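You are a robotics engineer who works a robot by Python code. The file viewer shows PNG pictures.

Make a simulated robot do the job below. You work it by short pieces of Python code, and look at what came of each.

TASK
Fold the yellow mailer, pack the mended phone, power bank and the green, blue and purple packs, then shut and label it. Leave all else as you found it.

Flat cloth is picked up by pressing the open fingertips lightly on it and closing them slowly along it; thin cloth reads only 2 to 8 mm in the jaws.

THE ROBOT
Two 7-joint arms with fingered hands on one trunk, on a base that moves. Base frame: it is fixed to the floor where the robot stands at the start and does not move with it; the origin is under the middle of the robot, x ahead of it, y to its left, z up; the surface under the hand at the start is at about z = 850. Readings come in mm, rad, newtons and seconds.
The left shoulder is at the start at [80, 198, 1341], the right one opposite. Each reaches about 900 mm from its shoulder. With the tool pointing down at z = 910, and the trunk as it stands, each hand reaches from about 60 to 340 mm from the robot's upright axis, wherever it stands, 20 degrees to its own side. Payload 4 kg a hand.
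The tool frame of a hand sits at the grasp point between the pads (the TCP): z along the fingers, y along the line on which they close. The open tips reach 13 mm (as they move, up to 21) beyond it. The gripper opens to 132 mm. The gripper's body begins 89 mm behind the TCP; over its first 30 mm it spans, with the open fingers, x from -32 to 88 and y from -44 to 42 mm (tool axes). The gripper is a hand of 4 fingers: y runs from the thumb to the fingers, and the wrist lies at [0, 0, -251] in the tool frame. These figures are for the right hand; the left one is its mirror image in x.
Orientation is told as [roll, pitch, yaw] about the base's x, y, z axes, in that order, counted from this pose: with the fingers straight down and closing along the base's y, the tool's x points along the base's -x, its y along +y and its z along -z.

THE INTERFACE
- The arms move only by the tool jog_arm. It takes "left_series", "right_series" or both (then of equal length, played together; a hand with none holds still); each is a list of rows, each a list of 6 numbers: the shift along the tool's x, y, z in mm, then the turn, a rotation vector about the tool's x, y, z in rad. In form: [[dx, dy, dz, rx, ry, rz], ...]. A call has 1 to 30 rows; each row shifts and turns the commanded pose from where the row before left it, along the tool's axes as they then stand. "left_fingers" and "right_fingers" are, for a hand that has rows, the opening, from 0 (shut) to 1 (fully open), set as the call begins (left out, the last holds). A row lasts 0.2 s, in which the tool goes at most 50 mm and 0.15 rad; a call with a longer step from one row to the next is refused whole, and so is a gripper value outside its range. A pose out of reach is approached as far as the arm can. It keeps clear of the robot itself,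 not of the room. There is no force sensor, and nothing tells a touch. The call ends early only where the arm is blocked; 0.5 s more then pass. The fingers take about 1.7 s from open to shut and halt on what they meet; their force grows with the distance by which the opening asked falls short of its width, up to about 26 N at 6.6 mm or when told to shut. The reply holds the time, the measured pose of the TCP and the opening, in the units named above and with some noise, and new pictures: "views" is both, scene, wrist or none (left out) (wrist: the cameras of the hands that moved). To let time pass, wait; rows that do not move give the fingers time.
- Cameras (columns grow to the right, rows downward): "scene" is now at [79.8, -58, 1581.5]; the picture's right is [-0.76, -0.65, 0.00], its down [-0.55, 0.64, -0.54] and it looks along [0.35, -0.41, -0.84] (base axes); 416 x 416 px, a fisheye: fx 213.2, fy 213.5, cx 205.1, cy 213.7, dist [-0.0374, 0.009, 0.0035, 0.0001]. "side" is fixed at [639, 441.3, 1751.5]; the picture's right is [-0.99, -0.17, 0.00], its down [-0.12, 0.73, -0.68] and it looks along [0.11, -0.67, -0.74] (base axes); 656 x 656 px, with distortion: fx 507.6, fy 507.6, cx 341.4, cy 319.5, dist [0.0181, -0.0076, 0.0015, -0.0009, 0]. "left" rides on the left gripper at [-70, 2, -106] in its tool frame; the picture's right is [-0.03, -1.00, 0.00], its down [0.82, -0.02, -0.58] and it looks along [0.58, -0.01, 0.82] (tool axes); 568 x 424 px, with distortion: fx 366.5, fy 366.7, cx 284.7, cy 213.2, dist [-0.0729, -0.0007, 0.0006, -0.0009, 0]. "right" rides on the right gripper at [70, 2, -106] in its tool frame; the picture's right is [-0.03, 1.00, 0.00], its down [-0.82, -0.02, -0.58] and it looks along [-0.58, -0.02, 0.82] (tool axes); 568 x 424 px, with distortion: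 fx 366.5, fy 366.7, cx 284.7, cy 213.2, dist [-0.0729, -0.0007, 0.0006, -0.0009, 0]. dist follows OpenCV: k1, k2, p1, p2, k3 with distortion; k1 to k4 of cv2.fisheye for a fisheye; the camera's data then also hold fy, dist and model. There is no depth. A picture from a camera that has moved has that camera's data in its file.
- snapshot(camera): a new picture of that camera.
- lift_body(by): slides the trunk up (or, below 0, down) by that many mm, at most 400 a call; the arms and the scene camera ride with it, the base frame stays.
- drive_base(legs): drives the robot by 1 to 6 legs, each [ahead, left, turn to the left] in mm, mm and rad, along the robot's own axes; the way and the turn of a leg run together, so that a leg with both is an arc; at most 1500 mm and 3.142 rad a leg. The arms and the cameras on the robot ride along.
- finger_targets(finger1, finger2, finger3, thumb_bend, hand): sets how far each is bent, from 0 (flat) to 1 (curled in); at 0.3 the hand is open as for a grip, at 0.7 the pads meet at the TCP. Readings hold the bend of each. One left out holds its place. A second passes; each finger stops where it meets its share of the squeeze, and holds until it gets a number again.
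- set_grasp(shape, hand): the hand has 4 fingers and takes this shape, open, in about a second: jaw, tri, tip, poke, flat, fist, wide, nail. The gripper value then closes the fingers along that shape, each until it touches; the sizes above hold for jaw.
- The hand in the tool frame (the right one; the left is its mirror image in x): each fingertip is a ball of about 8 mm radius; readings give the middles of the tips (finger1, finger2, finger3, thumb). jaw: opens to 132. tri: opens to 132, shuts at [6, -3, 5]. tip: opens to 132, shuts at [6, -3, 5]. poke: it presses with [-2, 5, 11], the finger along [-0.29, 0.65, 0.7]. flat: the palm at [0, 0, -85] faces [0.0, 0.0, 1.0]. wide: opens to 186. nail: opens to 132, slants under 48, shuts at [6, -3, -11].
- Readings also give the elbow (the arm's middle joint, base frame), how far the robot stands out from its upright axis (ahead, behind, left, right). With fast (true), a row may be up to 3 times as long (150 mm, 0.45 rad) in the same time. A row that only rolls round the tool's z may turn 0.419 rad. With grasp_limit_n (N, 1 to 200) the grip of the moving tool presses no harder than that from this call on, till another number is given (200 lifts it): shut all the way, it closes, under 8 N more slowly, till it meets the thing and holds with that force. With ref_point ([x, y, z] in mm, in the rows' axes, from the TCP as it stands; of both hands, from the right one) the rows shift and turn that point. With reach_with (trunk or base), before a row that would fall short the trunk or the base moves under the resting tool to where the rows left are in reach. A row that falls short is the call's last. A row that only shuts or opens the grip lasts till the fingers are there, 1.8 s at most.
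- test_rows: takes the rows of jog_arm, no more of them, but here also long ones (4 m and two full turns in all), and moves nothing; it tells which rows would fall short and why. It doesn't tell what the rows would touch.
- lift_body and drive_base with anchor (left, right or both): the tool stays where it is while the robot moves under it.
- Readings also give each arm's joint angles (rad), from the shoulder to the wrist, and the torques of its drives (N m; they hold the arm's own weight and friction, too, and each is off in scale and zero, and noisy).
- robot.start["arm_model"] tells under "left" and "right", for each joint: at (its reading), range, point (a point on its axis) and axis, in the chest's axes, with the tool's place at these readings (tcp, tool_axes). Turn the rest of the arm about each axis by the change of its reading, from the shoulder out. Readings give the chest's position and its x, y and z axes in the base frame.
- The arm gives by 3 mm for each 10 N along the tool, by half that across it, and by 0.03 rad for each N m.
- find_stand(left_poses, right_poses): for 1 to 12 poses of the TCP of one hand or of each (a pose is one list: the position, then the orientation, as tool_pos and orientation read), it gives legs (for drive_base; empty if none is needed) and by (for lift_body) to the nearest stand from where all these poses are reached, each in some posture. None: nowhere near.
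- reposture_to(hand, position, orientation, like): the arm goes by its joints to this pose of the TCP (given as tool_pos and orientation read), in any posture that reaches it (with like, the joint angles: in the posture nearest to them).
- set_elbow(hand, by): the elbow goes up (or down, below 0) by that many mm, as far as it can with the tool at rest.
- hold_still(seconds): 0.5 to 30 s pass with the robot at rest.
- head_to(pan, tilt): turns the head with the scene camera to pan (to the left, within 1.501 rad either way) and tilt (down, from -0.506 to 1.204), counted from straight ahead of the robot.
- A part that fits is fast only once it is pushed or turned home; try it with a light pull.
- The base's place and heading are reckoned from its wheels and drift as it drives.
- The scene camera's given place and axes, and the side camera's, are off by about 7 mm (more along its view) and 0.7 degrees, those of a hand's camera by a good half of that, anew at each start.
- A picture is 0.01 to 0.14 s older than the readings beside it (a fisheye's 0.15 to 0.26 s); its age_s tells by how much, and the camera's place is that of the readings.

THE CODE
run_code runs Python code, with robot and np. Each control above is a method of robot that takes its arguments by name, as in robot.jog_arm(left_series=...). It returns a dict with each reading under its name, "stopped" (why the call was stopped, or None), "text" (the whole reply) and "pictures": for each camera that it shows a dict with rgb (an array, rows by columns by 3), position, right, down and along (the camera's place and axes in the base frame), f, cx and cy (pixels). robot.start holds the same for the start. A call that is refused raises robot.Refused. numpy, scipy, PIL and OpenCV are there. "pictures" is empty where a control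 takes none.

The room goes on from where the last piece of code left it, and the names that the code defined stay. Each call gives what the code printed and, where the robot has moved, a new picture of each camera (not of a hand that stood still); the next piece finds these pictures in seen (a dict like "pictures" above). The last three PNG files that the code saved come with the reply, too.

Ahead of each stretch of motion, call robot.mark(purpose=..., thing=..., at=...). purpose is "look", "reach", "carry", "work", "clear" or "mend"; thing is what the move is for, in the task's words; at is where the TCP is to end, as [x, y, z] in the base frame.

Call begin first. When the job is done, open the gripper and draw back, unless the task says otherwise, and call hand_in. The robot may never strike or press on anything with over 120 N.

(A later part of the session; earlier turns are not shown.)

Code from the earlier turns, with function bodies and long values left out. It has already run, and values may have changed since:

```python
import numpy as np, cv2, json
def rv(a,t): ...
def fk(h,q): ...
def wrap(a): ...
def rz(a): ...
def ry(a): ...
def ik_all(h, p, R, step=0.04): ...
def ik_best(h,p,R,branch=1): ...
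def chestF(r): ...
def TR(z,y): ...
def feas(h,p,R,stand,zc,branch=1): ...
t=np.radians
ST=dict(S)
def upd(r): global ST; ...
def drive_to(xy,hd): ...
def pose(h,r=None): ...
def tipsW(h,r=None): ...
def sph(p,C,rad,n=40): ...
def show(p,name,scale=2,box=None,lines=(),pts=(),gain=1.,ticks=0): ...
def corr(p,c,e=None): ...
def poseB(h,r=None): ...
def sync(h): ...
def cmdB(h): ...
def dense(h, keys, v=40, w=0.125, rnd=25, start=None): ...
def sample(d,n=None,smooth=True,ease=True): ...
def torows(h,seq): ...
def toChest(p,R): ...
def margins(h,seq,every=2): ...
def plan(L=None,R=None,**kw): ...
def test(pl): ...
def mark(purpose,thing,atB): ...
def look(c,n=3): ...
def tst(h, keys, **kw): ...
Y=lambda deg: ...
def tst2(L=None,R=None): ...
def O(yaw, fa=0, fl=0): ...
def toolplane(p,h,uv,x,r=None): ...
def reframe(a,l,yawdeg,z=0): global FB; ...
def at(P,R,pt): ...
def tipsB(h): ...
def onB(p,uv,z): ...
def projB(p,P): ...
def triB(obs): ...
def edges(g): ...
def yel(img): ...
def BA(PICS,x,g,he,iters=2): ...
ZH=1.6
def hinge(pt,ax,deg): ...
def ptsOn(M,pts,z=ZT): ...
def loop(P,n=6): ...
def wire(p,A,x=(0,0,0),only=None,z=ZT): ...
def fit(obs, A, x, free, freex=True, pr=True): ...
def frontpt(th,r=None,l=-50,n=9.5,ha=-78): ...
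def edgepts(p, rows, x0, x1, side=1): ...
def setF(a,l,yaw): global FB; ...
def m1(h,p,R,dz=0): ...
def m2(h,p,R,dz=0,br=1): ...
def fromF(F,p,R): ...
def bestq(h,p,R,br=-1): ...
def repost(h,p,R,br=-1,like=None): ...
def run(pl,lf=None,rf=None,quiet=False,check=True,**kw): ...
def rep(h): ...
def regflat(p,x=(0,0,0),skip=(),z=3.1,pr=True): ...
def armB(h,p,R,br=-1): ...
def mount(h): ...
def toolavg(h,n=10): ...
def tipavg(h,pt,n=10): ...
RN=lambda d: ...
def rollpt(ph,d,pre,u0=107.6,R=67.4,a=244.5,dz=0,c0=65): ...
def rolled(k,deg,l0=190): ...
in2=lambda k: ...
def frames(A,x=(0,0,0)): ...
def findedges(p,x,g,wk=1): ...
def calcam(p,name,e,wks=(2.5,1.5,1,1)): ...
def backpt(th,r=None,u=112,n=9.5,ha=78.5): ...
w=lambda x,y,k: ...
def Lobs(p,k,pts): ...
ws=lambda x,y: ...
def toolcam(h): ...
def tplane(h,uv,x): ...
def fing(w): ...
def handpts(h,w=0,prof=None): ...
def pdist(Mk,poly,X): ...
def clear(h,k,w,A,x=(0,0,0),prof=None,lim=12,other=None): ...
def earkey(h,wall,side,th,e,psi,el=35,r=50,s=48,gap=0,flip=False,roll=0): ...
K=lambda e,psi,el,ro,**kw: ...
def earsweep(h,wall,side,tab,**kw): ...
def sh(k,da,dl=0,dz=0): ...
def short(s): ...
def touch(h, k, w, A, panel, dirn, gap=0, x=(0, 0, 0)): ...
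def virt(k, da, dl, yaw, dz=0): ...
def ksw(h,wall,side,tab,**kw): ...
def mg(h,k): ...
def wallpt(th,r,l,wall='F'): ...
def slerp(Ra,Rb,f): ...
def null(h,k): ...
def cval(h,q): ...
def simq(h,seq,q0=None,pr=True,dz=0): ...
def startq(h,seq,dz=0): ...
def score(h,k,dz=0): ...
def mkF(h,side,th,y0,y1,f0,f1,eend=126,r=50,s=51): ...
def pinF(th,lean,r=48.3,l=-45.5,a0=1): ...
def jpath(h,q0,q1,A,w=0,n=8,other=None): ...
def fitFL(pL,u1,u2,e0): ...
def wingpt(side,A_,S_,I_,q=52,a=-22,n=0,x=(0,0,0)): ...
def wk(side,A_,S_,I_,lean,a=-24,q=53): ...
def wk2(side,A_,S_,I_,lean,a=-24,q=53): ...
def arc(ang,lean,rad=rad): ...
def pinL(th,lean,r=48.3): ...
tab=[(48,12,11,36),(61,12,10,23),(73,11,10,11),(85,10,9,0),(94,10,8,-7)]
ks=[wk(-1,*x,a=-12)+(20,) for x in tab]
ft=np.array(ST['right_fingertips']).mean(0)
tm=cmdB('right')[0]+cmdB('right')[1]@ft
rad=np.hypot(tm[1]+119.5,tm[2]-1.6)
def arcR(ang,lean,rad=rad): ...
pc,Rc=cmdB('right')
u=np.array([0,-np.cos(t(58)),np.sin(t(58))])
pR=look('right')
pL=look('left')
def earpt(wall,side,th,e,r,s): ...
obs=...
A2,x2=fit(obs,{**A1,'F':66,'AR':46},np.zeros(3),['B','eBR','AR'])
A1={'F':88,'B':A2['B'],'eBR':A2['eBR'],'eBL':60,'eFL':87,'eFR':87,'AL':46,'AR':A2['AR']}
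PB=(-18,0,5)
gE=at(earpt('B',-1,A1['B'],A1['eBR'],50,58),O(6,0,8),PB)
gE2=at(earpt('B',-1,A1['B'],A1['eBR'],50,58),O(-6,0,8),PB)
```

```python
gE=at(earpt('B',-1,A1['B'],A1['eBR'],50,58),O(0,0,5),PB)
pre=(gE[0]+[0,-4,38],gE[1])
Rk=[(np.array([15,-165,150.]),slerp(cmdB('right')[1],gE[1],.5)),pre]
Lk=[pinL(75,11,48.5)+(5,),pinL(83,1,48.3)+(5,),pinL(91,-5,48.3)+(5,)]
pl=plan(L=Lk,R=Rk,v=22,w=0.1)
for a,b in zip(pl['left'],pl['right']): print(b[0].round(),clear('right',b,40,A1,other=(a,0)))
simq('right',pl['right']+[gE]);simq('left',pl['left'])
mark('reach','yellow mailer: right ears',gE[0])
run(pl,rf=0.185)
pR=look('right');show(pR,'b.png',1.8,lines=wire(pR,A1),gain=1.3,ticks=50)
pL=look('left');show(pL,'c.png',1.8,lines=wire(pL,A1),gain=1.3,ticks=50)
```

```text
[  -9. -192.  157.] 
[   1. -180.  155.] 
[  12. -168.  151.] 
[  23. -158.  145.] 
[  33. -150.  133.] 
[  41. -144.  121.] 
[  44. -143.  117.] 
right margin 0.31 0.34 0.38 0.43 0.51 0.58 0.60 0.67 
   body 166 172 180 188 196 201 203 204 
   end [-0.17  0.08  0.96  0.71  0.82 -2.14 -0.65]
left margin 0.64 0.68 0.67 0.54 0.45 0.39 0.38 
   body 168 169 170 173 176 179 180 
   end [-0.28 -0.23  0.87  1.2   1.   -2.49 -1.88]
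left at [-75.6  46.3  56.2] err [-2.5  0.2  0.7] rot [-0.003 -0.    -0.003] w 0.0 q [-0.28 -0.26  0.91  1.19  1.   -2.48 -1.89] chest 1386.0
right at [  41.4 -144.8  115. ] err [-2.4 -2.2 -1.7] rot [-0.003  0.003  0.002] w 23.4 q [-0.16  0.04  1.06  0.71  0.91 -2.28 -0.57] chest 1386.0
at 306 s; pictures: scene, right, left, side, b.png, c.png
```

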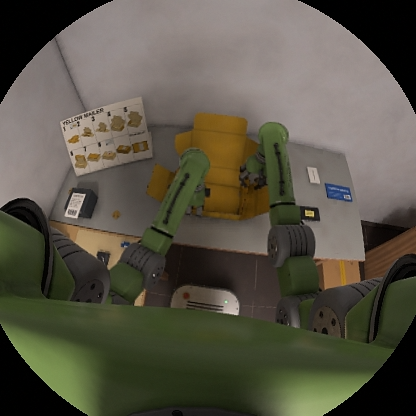

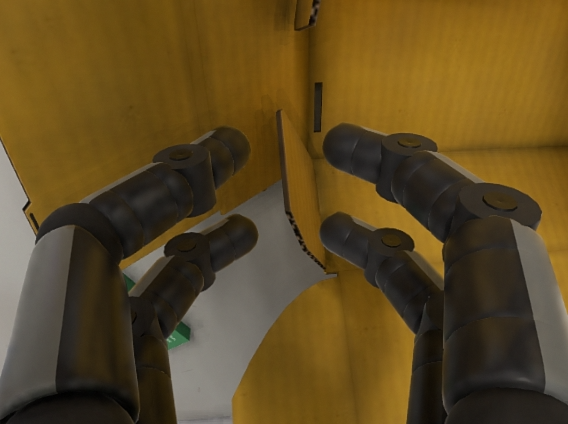

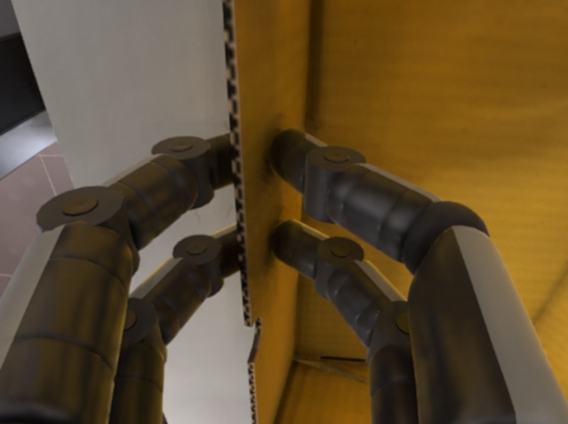

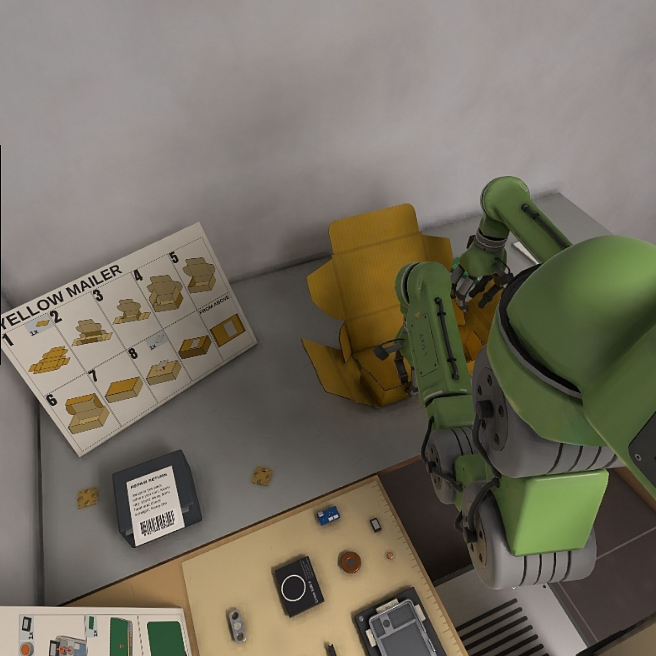

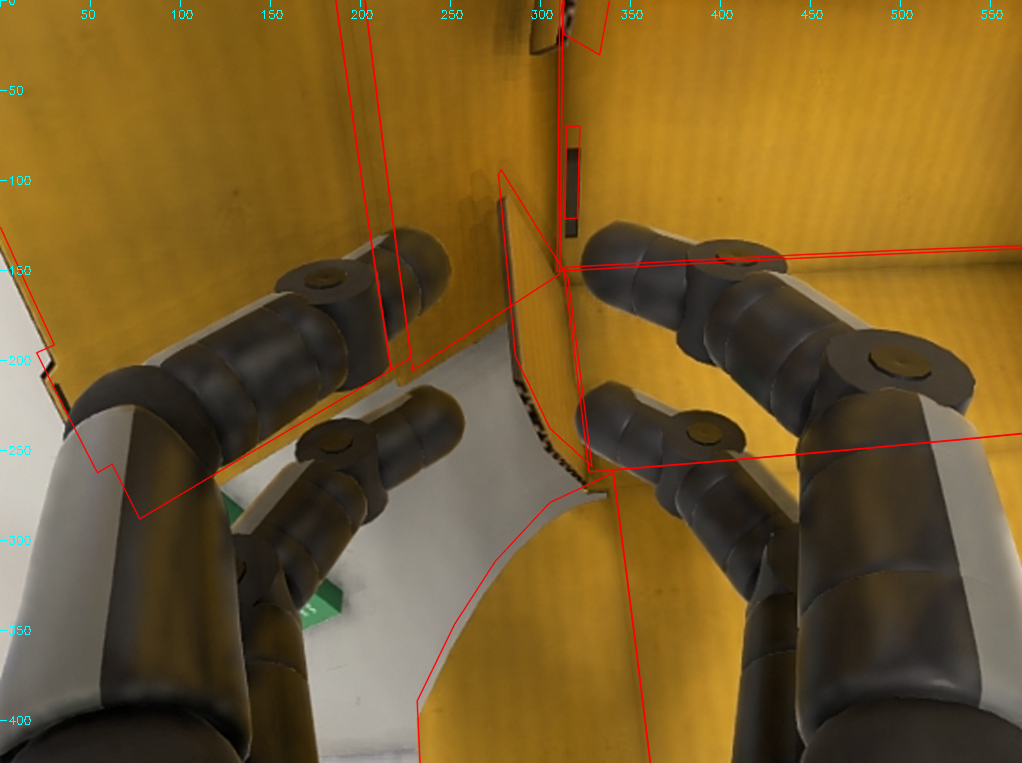

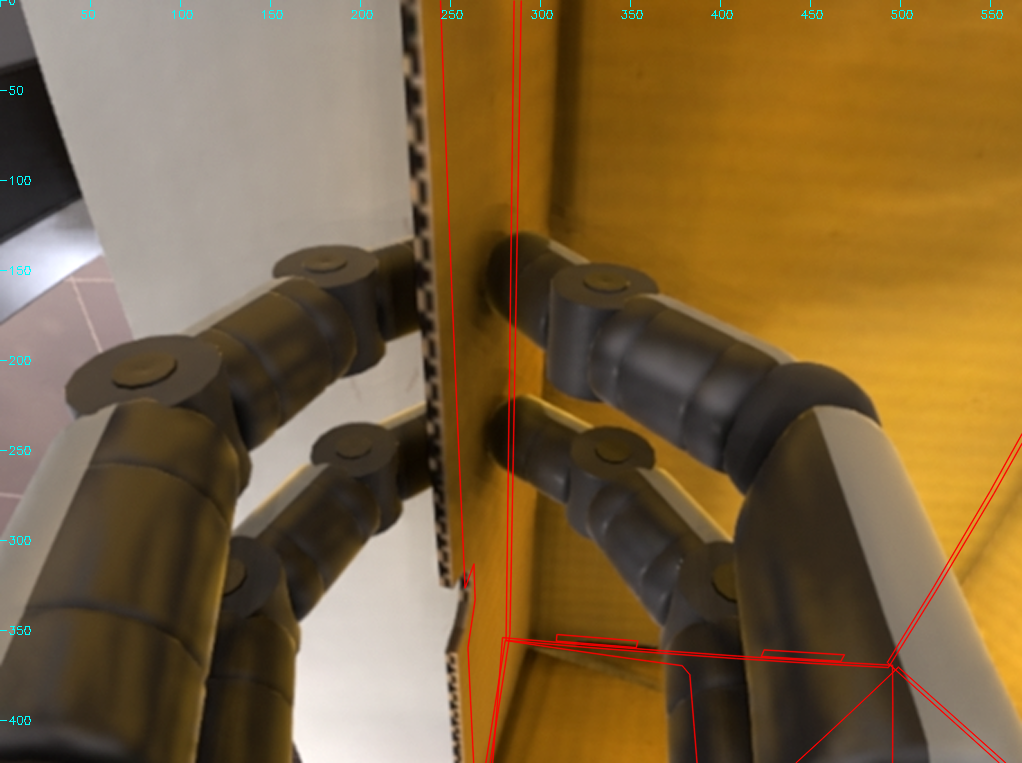

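```python
obs=[(pR,'eBR',(82.5,-189.7),(279,110)),(pR,'eBR',(136.5,-189.7),(288,209)),(pR,'B',(153,-117),(327,272)),(pR,'base',(24.7,-114.7),(318.5,82)),(pR,'base',(56.4,-114.7),(317.5,131.5)),(pR,'dR',(218,-176.4),(232,398)),(pR,'base',((75,-100),(75,100)),(560,147)),(pR,'AR',(78,-197),(224,215)),
(pL,'F',((-153.3,-100,1.6),(-153.3,100,1.6)),(229,20)),(pL,'F',((-153.3,-100,1.6),(-153.3,100,1.6)),(252,400)),(pL,'base',((-75,-100),(-75,100)),(305,60)),(pL,'base',(-56.4,-114.7),(320,357))]
A2,x2=fit(obs,{**A1,'F':80},np.array([6,0,0.]),['B','eBR','AR','F'])
reframe(*x2);A1={**A1,**{k:A2[k] for k in ('B','eBR','AR','F')},'eFR':79,'eFL':82}
gE=at(earpt('B',-1,A1['B'],A1['eBR'],50,58)+[2,1.5,1],O(0,0,5),PB)
print(clear('right',gE,24,A1,lim=20))
mark('reach','yellow mailer: right ears',gE[0])
run(plan(R=[(gE[0]+[0,-1,14],gE[1],16),gE+(10,)]))
pR=look('right');show(pR,'b.png',1.8,lines=wire(pR,A1),gain=1.3,ticks=50)
```

```text
x [ 7.7 -0.1  0.1] {'B': 54.8, 'eBR': 69.4, 'AR': 44.4, 'F': 80.6} res [-0.5 -2.   0.2  1.  -0.5 -1.  -0.9  1.1 -0.9  1.   0.9 -1.2  1.2  0.4
 -0.7  0.9 -1.9 -1.5 -0.2 -2.1]
eBR:f3.0 8.5, AR:f3.0 16.3, SR:f3.0 16.3, IR:f3.0.25 17.2
right at [  45.1 -137.6   79.7] err [ 0.2 -1.2 -0. ] rot [-0.004  0.001 -0.002] w 23.4 q [-0.17  0.11  0.93  0.7   0.82 -2.14 -0.65] chest 1386.0
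at 307 s; pictures: scene, right, side, b.png
```

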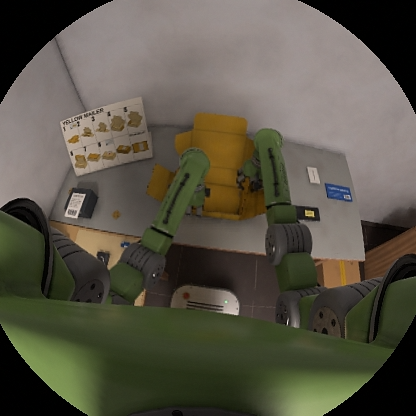

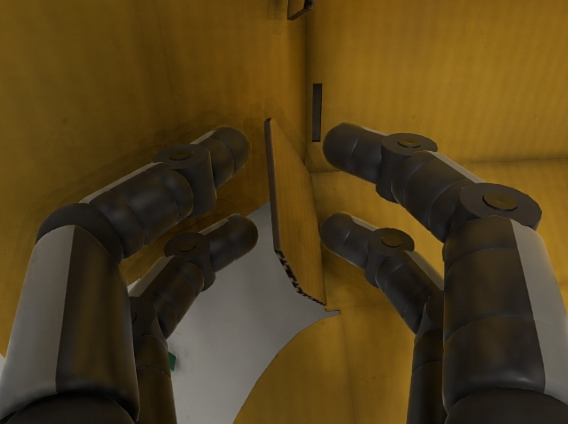

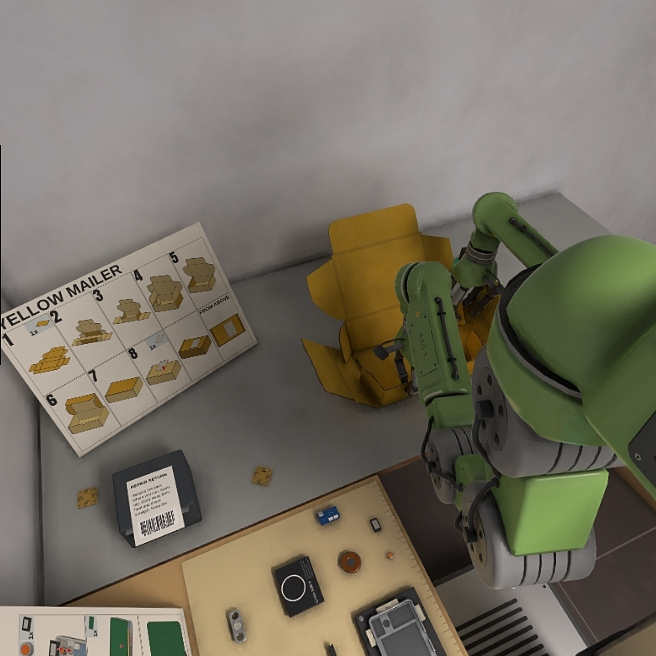

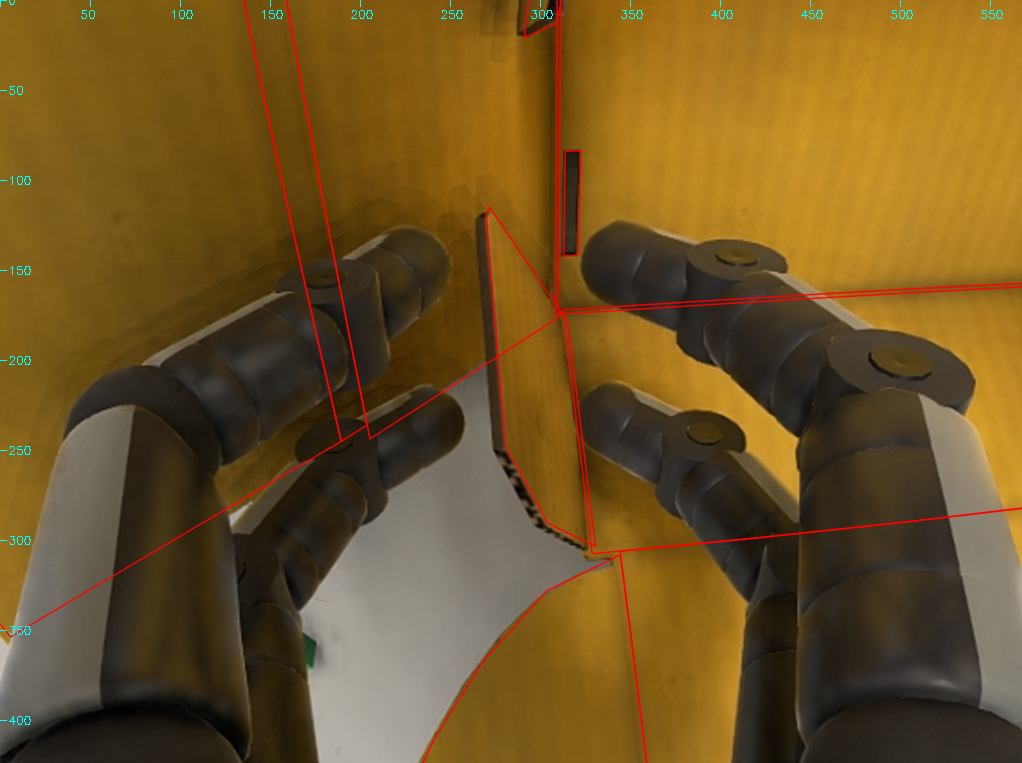

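```python
r=upd(robot.finger_targets(finger2=0.8,finger3=0.8,hand='right'));print(ST['right_fingertips'],ST['right_bend'])
tb=tipsB('right')[1:3].mean(0);Mi=np.linalg.inv(frames(A1)['eBR']);print(tb.round(1),(Mi@np.r_[tb,1])[:3].round(1))
pR=look('right');show(pR,'b.png',1.8,lines=wire(pR,A1),gain=1.3,ticks=50)
```

```text
[[17.9, 20.5, 4.6], [-17.5, 7.9, 1.6], [-18.4, -6.7, 1.4], [17.8, -20.7, 5.8]] [0.63, 0.71, 0.72, 0.63]
[  63.1 -136.7   78.4] [ 131.5 -175.6    2.6]
at 308 s; pictures: scene, side, b.png
```

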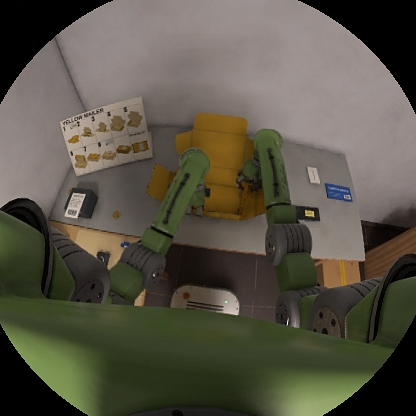

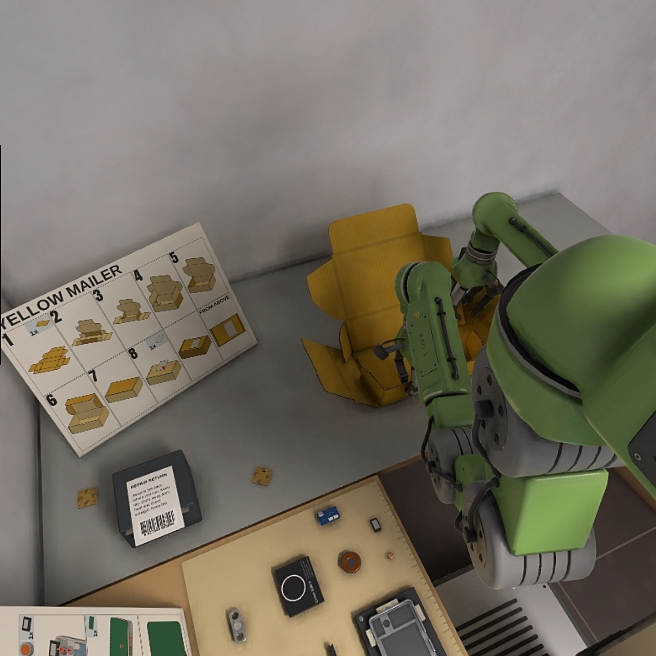

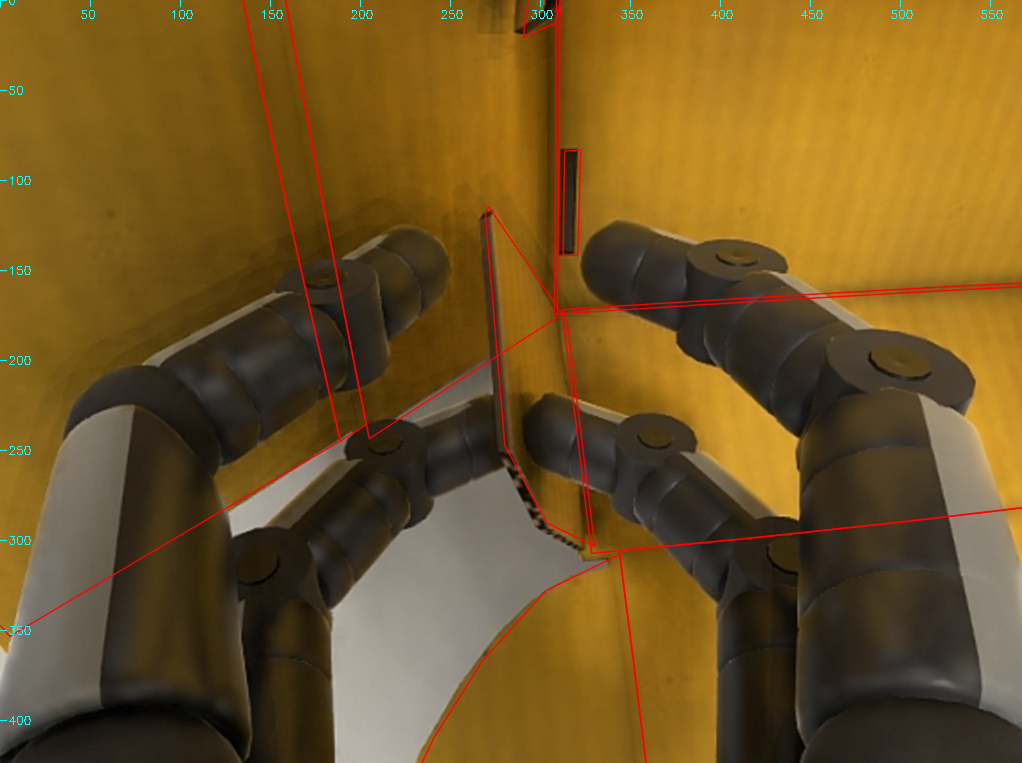

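```python
PB=(-18,0.6,1.5)
def bk(th,e,le=0,d=(0,0,0)): return at(earpt('B',-1,th,e,54.5,58.6)+d,O(0,0,le),PB)
ks=[bk(58,78,4,(0,1,0)),bk(65,85,2,(0,1,0)),bk(73,86,0,(0,1,0)),bk(80,87,0,(-1,1,0)),bk(86,88,0,(-2,1,0))]
pf={'f2':fing(2),'f3':fing(2)}
for k,th,e in zip(ks,(58,65,73,80,86),(78,85,86,87,88)): print(k[0].round(1),clear('right',k,24,{**A1,'B':th,'eBR':e},prof=pf,lim=14))
mark('work','yellow mailer: back wall',ks[-1][0])
run(plan(R=[k+(7,) for k in ks]))
pR=look('right');show(pR,'b.png',1.8,lines=wire(pR,{**A1,'B':86,'eBR':88}),gain=1.5,ticks=50)
pL=look('left');show(pL,'c.png',1.8,lines=wire(pL,{**A1,'B':86,'eBR':88}),gain=1.3,ticks=50)
```

```text
[  38.8 -128.9   79.6] eBR:f3.0 -0.9
[  28.6 -121.8   77.1] eBR:f3.0 -0.9
[  18.5 -120.7   72.3] eBR:f3.0 -0.8, eFR:th.0 9.7
[   9.3 -119.7   66.9] eBR:f3.0 -0.9, eFR:th.0 1.3
[   1.9 -118.6   61.6] eFR:th.0 -1.3, eBR:f3.0 -1.0
right at [  -0.6 -119.8   61.1] err [-2.5 -1.2 -0.5] rot [-0.003 -0.003 -0.005] w 25.2 q [-0.27 -0.06  1.    0.79  0.74 -2.15 -0.55] chest 1386.0
at 311 s; pictures: scene, right, side, b.png, c.png
```

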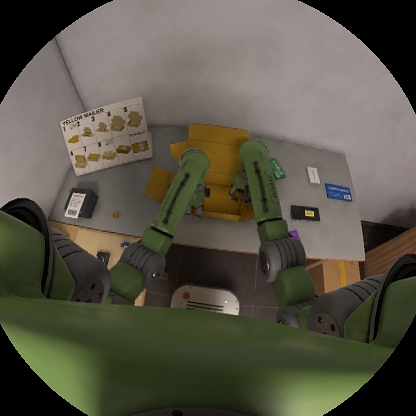

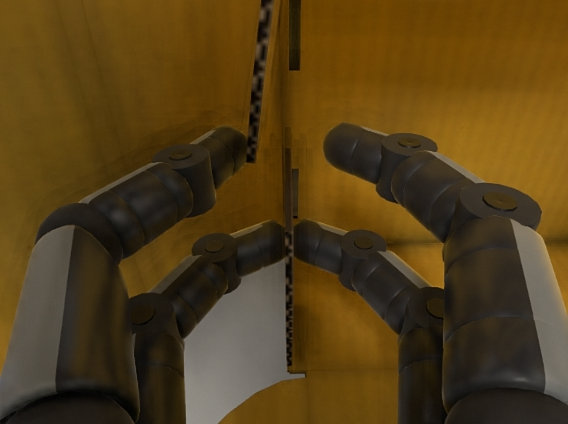

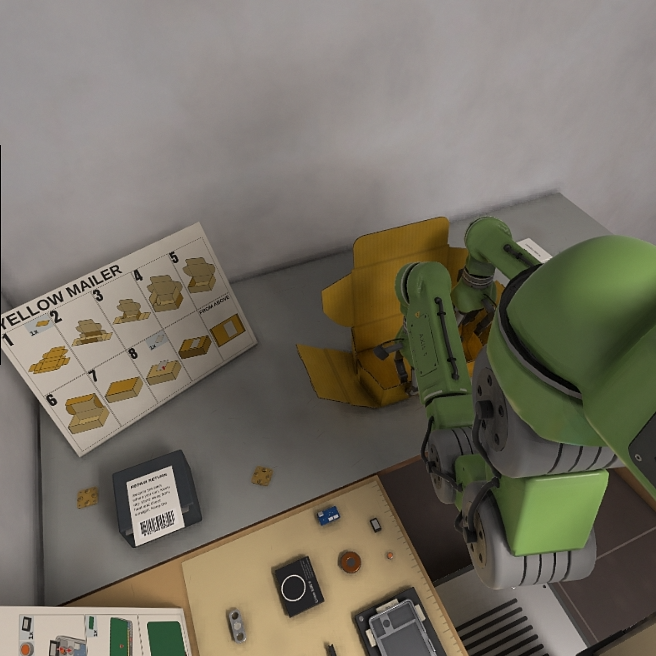

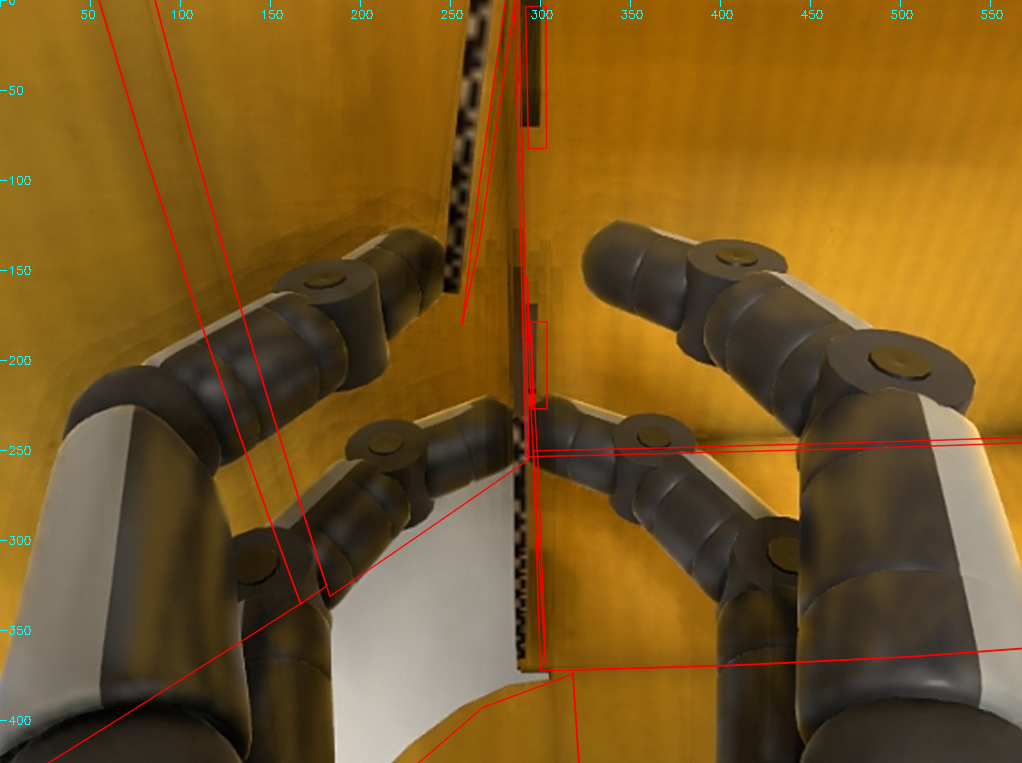

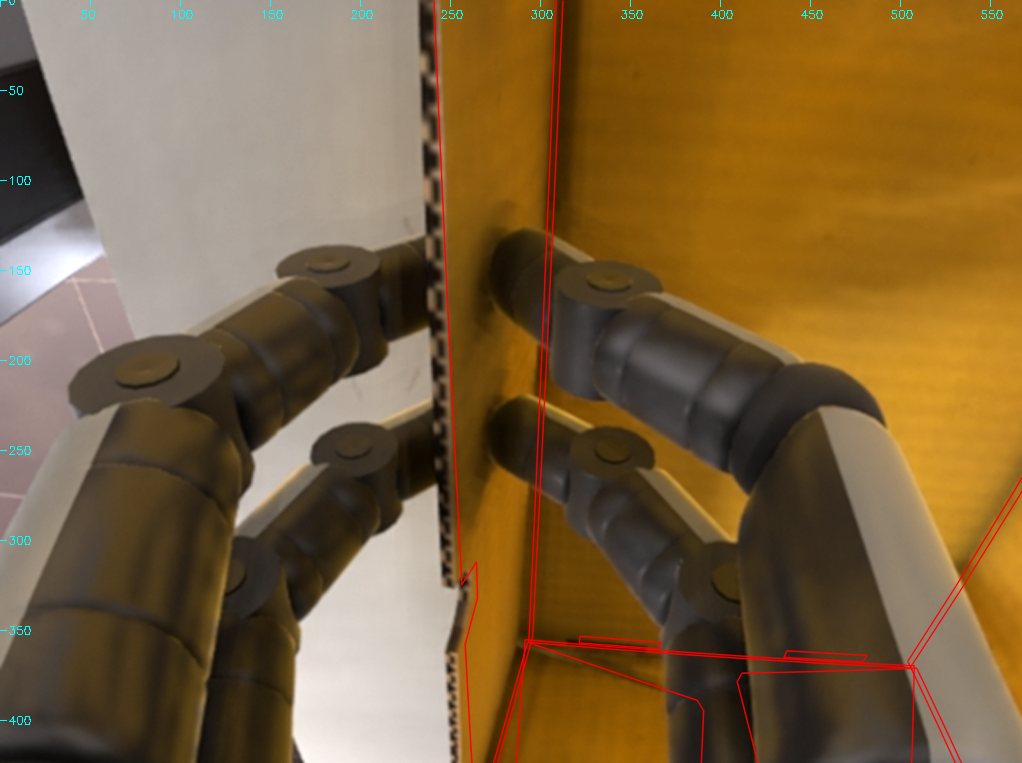

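```python
pS=look('side',5);show(pS,'a.png',6,box=(285,270,440,420),ticks=10,gain=1.4)
show(pS,'b.png',4,box=(285,200,500,420),ticks=20,gain=1.4,lines=wire(pS,{**A1,'B':84,'eBR':88,'AL':38,'eBL':80}))
```

```text
at 311 s; pictures: a.png, b.png
```

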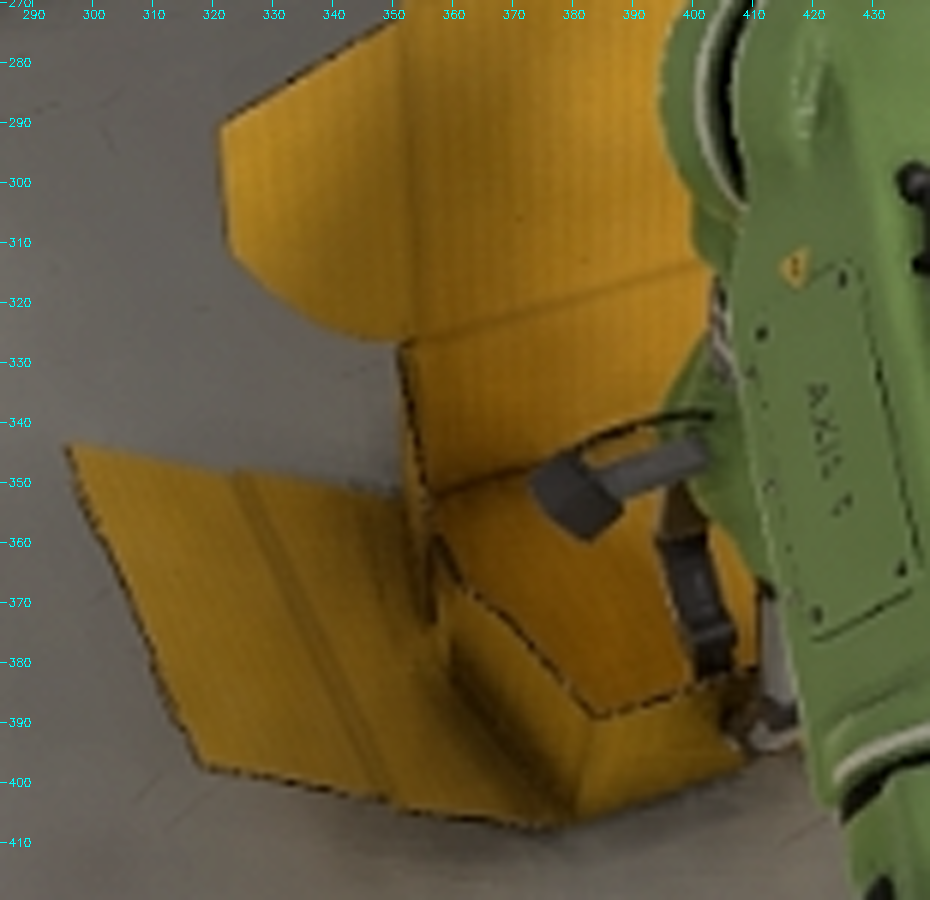

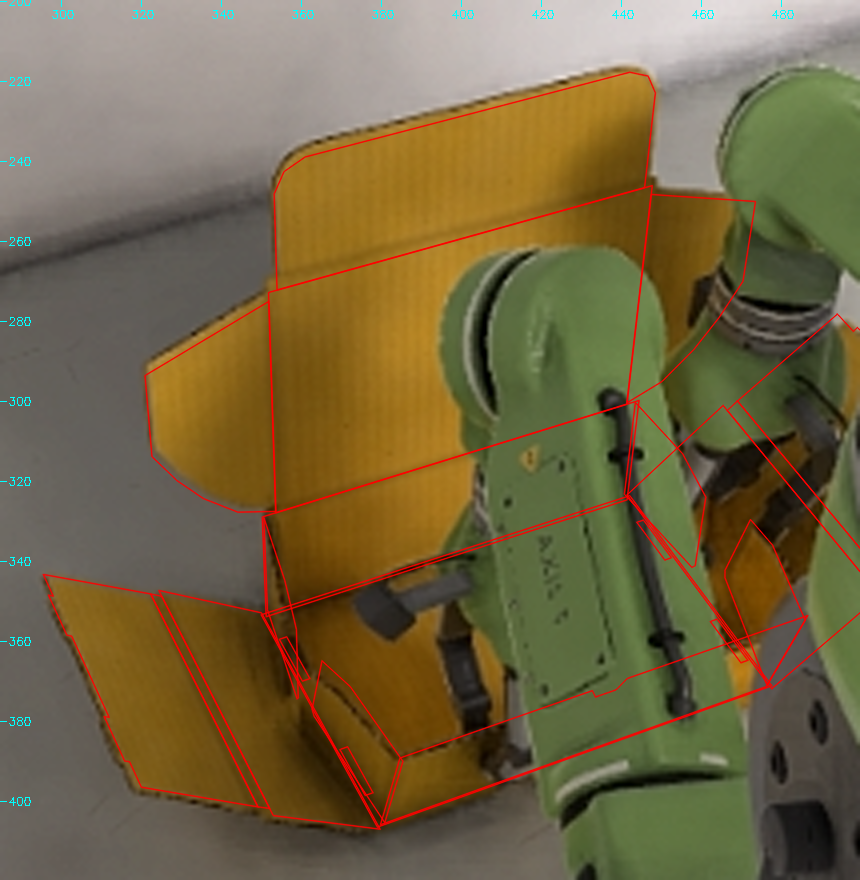

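```python
obs=[(pR,'eBR',(151,-117),(289,372)),(pR,'base',(-24.7,-114.7),(294,70)),(pR,'base',(24.7,-114.7),(295,168)),(pR,'dR',(154,-109),(305,377)),(pR,'base',((75,-100),(75,100)),(420,245)),(pR,'B',((153,-100),(153,100)),(400,372)),(pR,'eFR',(-136.5,-189.7,1.6),(250,162)),
(pL,'F',((-153.3,-100,1.6),(-153.3,100,1.6)),(237,20)),(pL,'F',((-153.3,-100,1.6),(-153.3,100,1.6)),(252,400)),(pL,'base',((-75,-100),(-75,100)),(308,60)),(pL,'base',((-75,-100),(-75,100)),(298,300))]
A2,x2=fit(obs,{**A1,'B':84,'eBR':88},np.array([-2,0,0.]),['B','F','eFR'])
obsS=[(pS,'T',(373,88),(360,237)),(pS,'dL',(271,176.4),(321,290.5)),(pS,'B',(153,117),(351.5,327)),(pS,'base',(-76.5,119.5),(380,407)),(pS,'F',(-153.3,117),(384,389)),(pS,'IL',(-70.6,279.4),(318.5,397.5)),(pS,'IL',(70.6,279.4),(296,344))]
fit(obsS,{**A1,'B':84,'AL':38},np.array([0,0,0.]),['B','F','AL']);
rep('left');rep('right')
```

```text
x [-2.2 -2.8 -1.6] {'B': 79.2, 'F': 80.5, 'eFR': 80.8} res [ 2.3 -0.6 -0.6  0.1 -2.6  1.5  1.  -0.2  0.7 -1.1 -0.2  1.4 -0.5  2.2
 -2.1  5.5]
x [-4.1 -1.6 -1.1] {'B': 81.6, 'F': 82.3, 'AL': 36.5} res [ 0.5 -1.1  0.1  0.4 -0.3  1.  -0.7 -0.   0.4 -0.2  0.2 -0.  -0.4 -0.1]
left at [-83.1  46.6  56.4] err [-2.5  0.2  0.9] rot [-0.002  0.002 -0.006] w 0.0 q [-0.28 -0.26  0.91  1.19  1.   -2.48 -1.89] chest 1386.0
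right at [  -0.6 -119.8   61.1] err [-2.5 -1.2 -0.5] rot [-0.003 -0.003 -0.005] w 25.2 q [-0.27 -0.06  1.    0.79  0.74 -2.15 -0.55] chest 1386.0
at 311 s; pictures: none, as the robot has not moved
```

```python
reframe(-3,-2.2,-1.3)
pb=poseB('right');tb=pb[0]+pb[1]@np.array(PB);print(tb)
th=80.5;r_=(tb[0]-76.5)*np.cos(t(th))+(tb[2]-1.6)*np.sin(t(th));s_=-(tb[0]-76.5)*np.sin(t(th))+(tb[2]-1.6)*np.cos(t(th));print(r_,s_)
dR=earpt('B',-1,88.5,89,r_,s_)-tb;print(dR)
pr_,Rr_=cmdB('right');pl_,Rl_=cmdB('left')
run(plan(R=[(pr_+dR,O(0,0,0),2.5)],L=[(pl_+[6.5,0,0.2],O(90,-6,0),2.5)]))
pR=look('right');show(pR,'b.png',1.8,lines=wire(pR,{**A1,'B':88,'F':88,'eBR':89,'eFR':85,'AR':38}),gain=1.5,ticks=50)
pL=look('left');show(pL,'c.png',1.8,lines=wire(pL,{**A1,'B':88,'F':88,'eBR':89}),gain=1.3,ticks=50)
pS=look('side',5);show(pS,'a.png',4,box=(285,200,500,420),ticks=20,gain=1.4,lines=wire(pS,{**A1,'B':88,'F':88,'eBR':88,'AL':33,'eBL':82,'eFL':82}))
```

```text
[  23.01411513 -116.62505789   59.65221343]
48.42834499870992 62.33373697004026
[-7.54929513 -1.46281582 -8.00900512]
left at [-74.3  47.4  57.8] err [-2.   0.6  2.1] rot [-0.005 -0.001  0.004] w 0.0 q [-0.27 -0.22  0.9   1.14  1.01 -2.5  -1.9 ] chest 1386.0
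right at [  -0.7 -119.    53.9] err [-0.6 -1.3  0.4] rot [-0.005 -0.003  0.004] w 25.2 q [-0.27 -0.09  1.    0.81  0.73 -2.14 -0.54] chest 1386.0
at 312 s; pictures: scene, right, left, side, b.png, c.png, a.png
```

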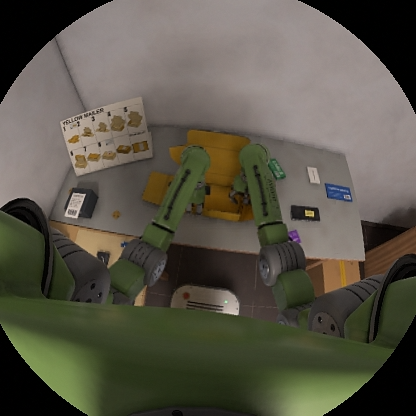

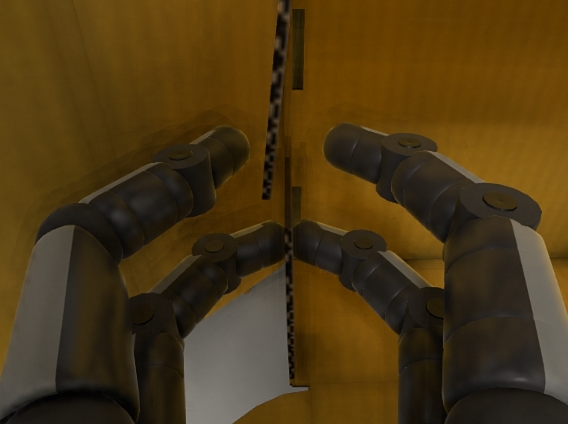

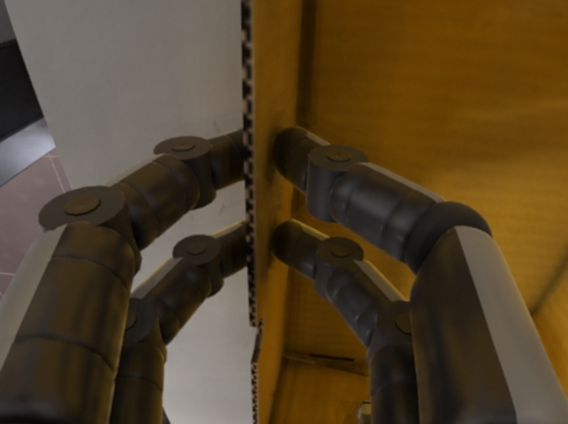

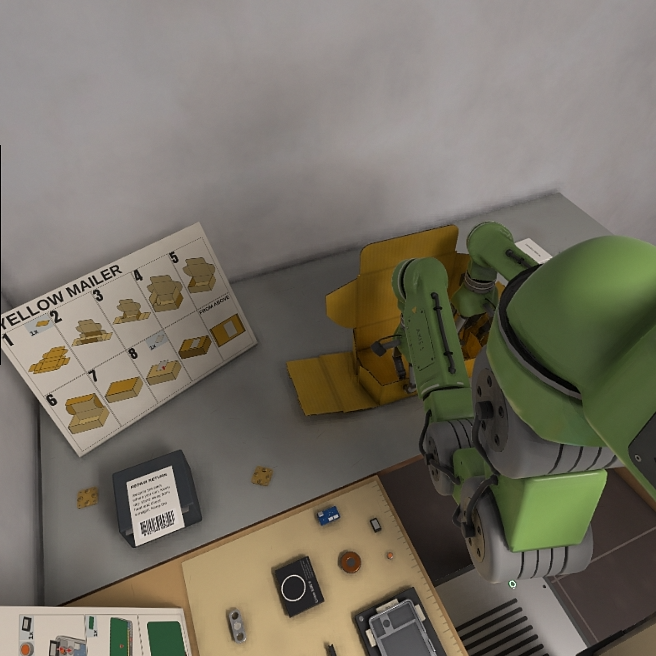

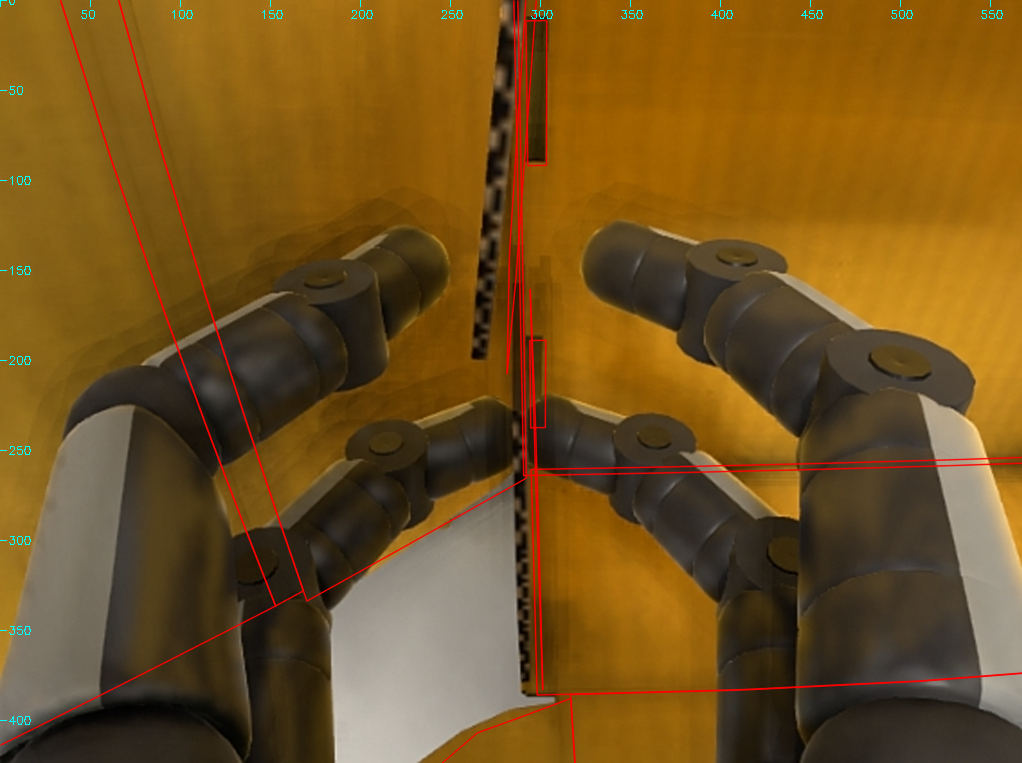

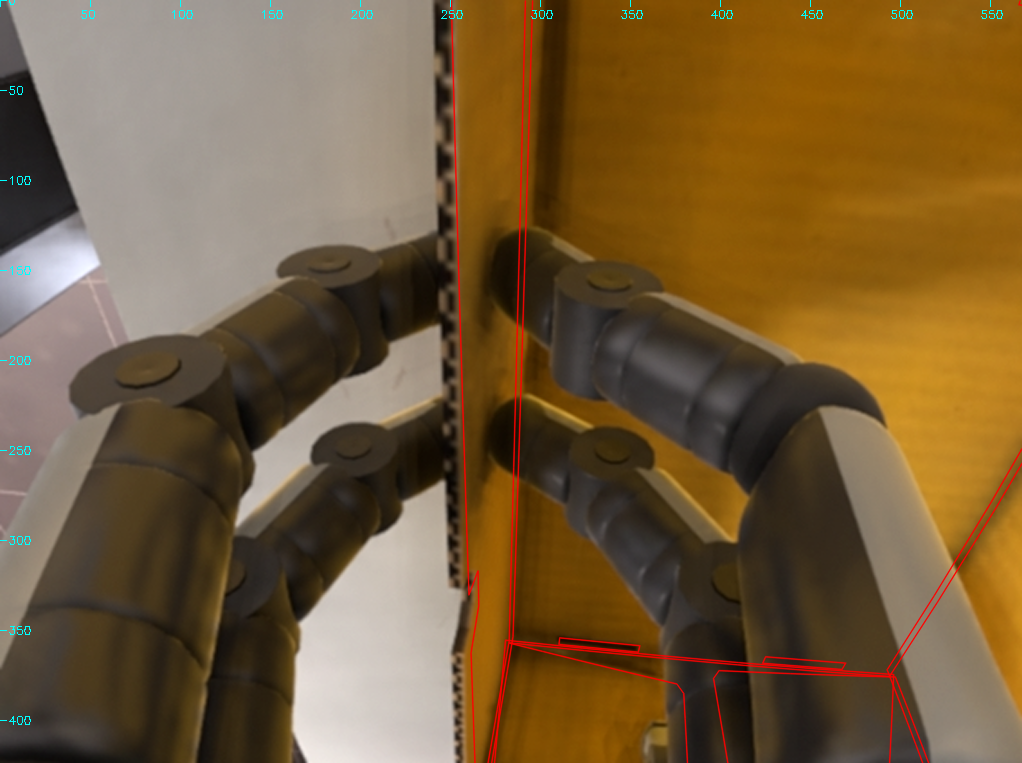

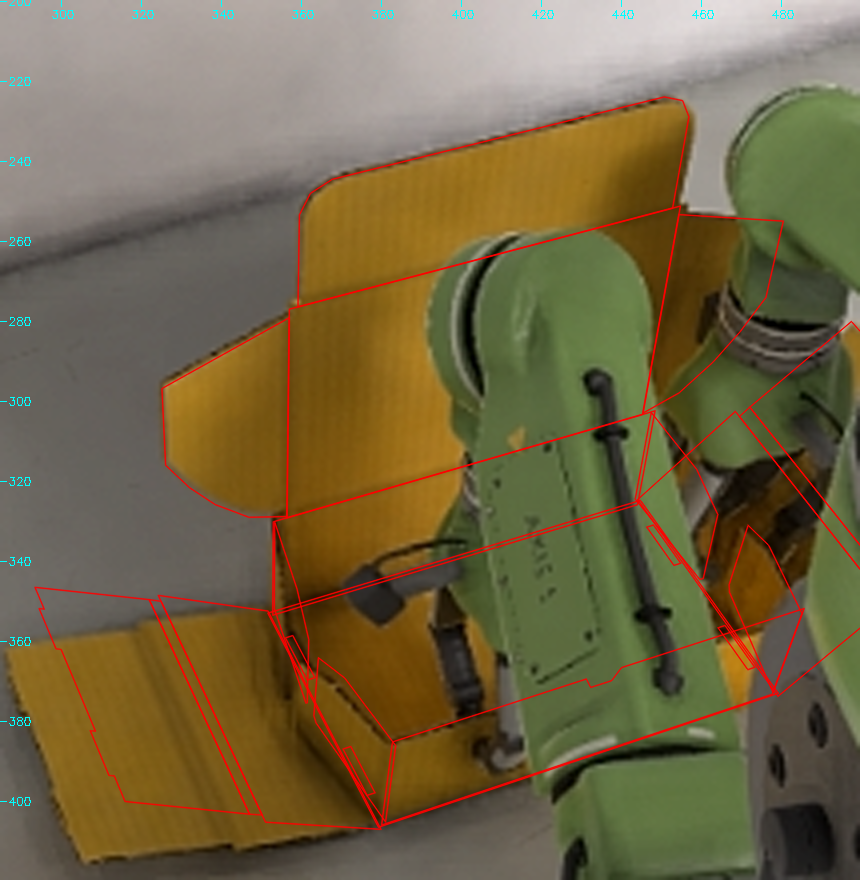

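```python
obs=[(pR,'eBR',(151,-117),(291,385)),(pR,'base',(-24.7,-114.7),(297.5,89)),(pR,'base',(-56.4,-114.7),(298,10)),(pR,'base',(24.7,-114.7),(297,186)),(pR,'dR',(154,-109),(307,389)),(pR,'base',((75,-100),(75,100)),(430,260)),(pR,'eFR',(-136.5,-189.7,1.6),(267,199)),
(pL,'F',((-153.3,-100,1.6),(-153.3,100,1.6)),(245,20)),(pL,'F',((-153.3,-100,1.6),(-153.3,100,1.6)),(256,400)),(pL,'base',((-75,-100),(-75,100)),(300,60)),(pL,'base',((-75,-100),(-75,100)),(288,300)),(pL,'base',(-56.4,-114.7),(311,355)),(pL,'base',(-24.7,-114.7),(353,358))]
A2,x2=fit(obs,{**A1,'B':87,'eBR':88,'F':85},np.array([1,0,0.]),['B','F','eFR'])
show(pS,'a.png',6,box=(280,230,470,420),ticks=10,gain=1.4)
```

```text
x [ 1.5 -1.3 -1.3] {'B': 85.9, 'F': 85.4, 'eFR': 83.6} res [ 2.9 -0.5 -1.2  0.1 -0.6 -1.9 -2.3  0.9  2.3  0.8  0.1 -0.2  2.1 -0.9
  2.7 -1.8  1.4 -2.2  0.6 -0.   2.5]
at 312 s; pictures: a.png
```

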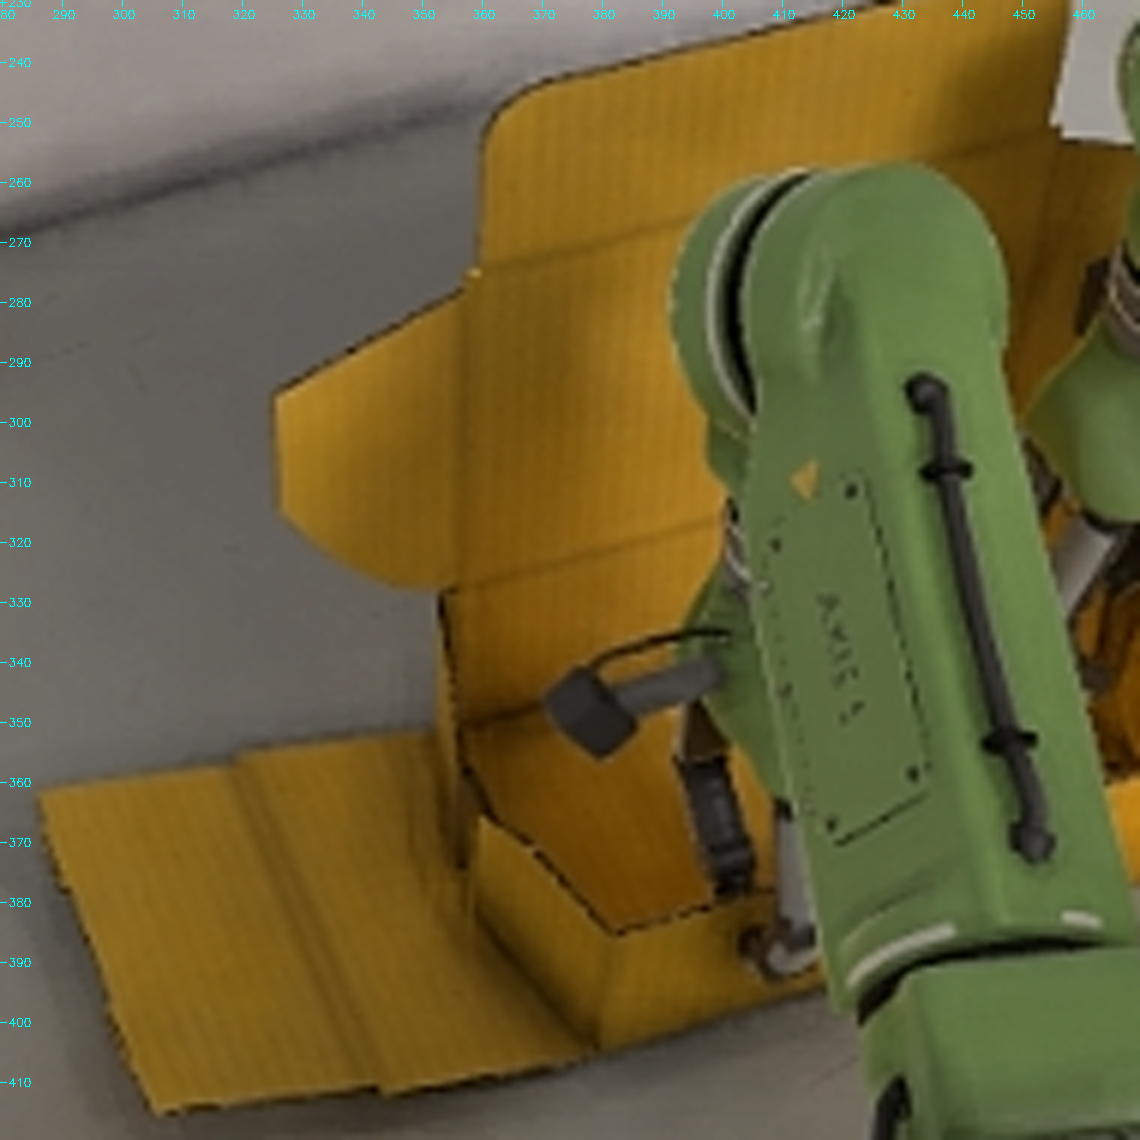

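```python
r=upd(robot.finger_targets(finger1=0.85,thumb_bend=0.85,hand='right'));print(ST['right_fingertips'],ST['right_bend']);rep('right')
pR=look('right');show(pR,'b.png',1.8,gain=1.5,ticks=50)
```

```text
[[17.9, 15.5, 3.7], [-18.1, 6.6, 0.5], [-18.1, -6.8, -0.2], [18.4, 3.2, -2.7]] [0.66, 0.72, 0.72, 0.74]
right at [  -0.9 -120.1   53.4] err [-0.9 -2.4 -0.1] rot [-0.001 -0.002 -0.003] w 0.0 q [-0.27 -0.09  1.    0.81  0.73 -2.13 -0.54] chest 1386.5
at 313 s; pictures: scene, right, side, b.png
```

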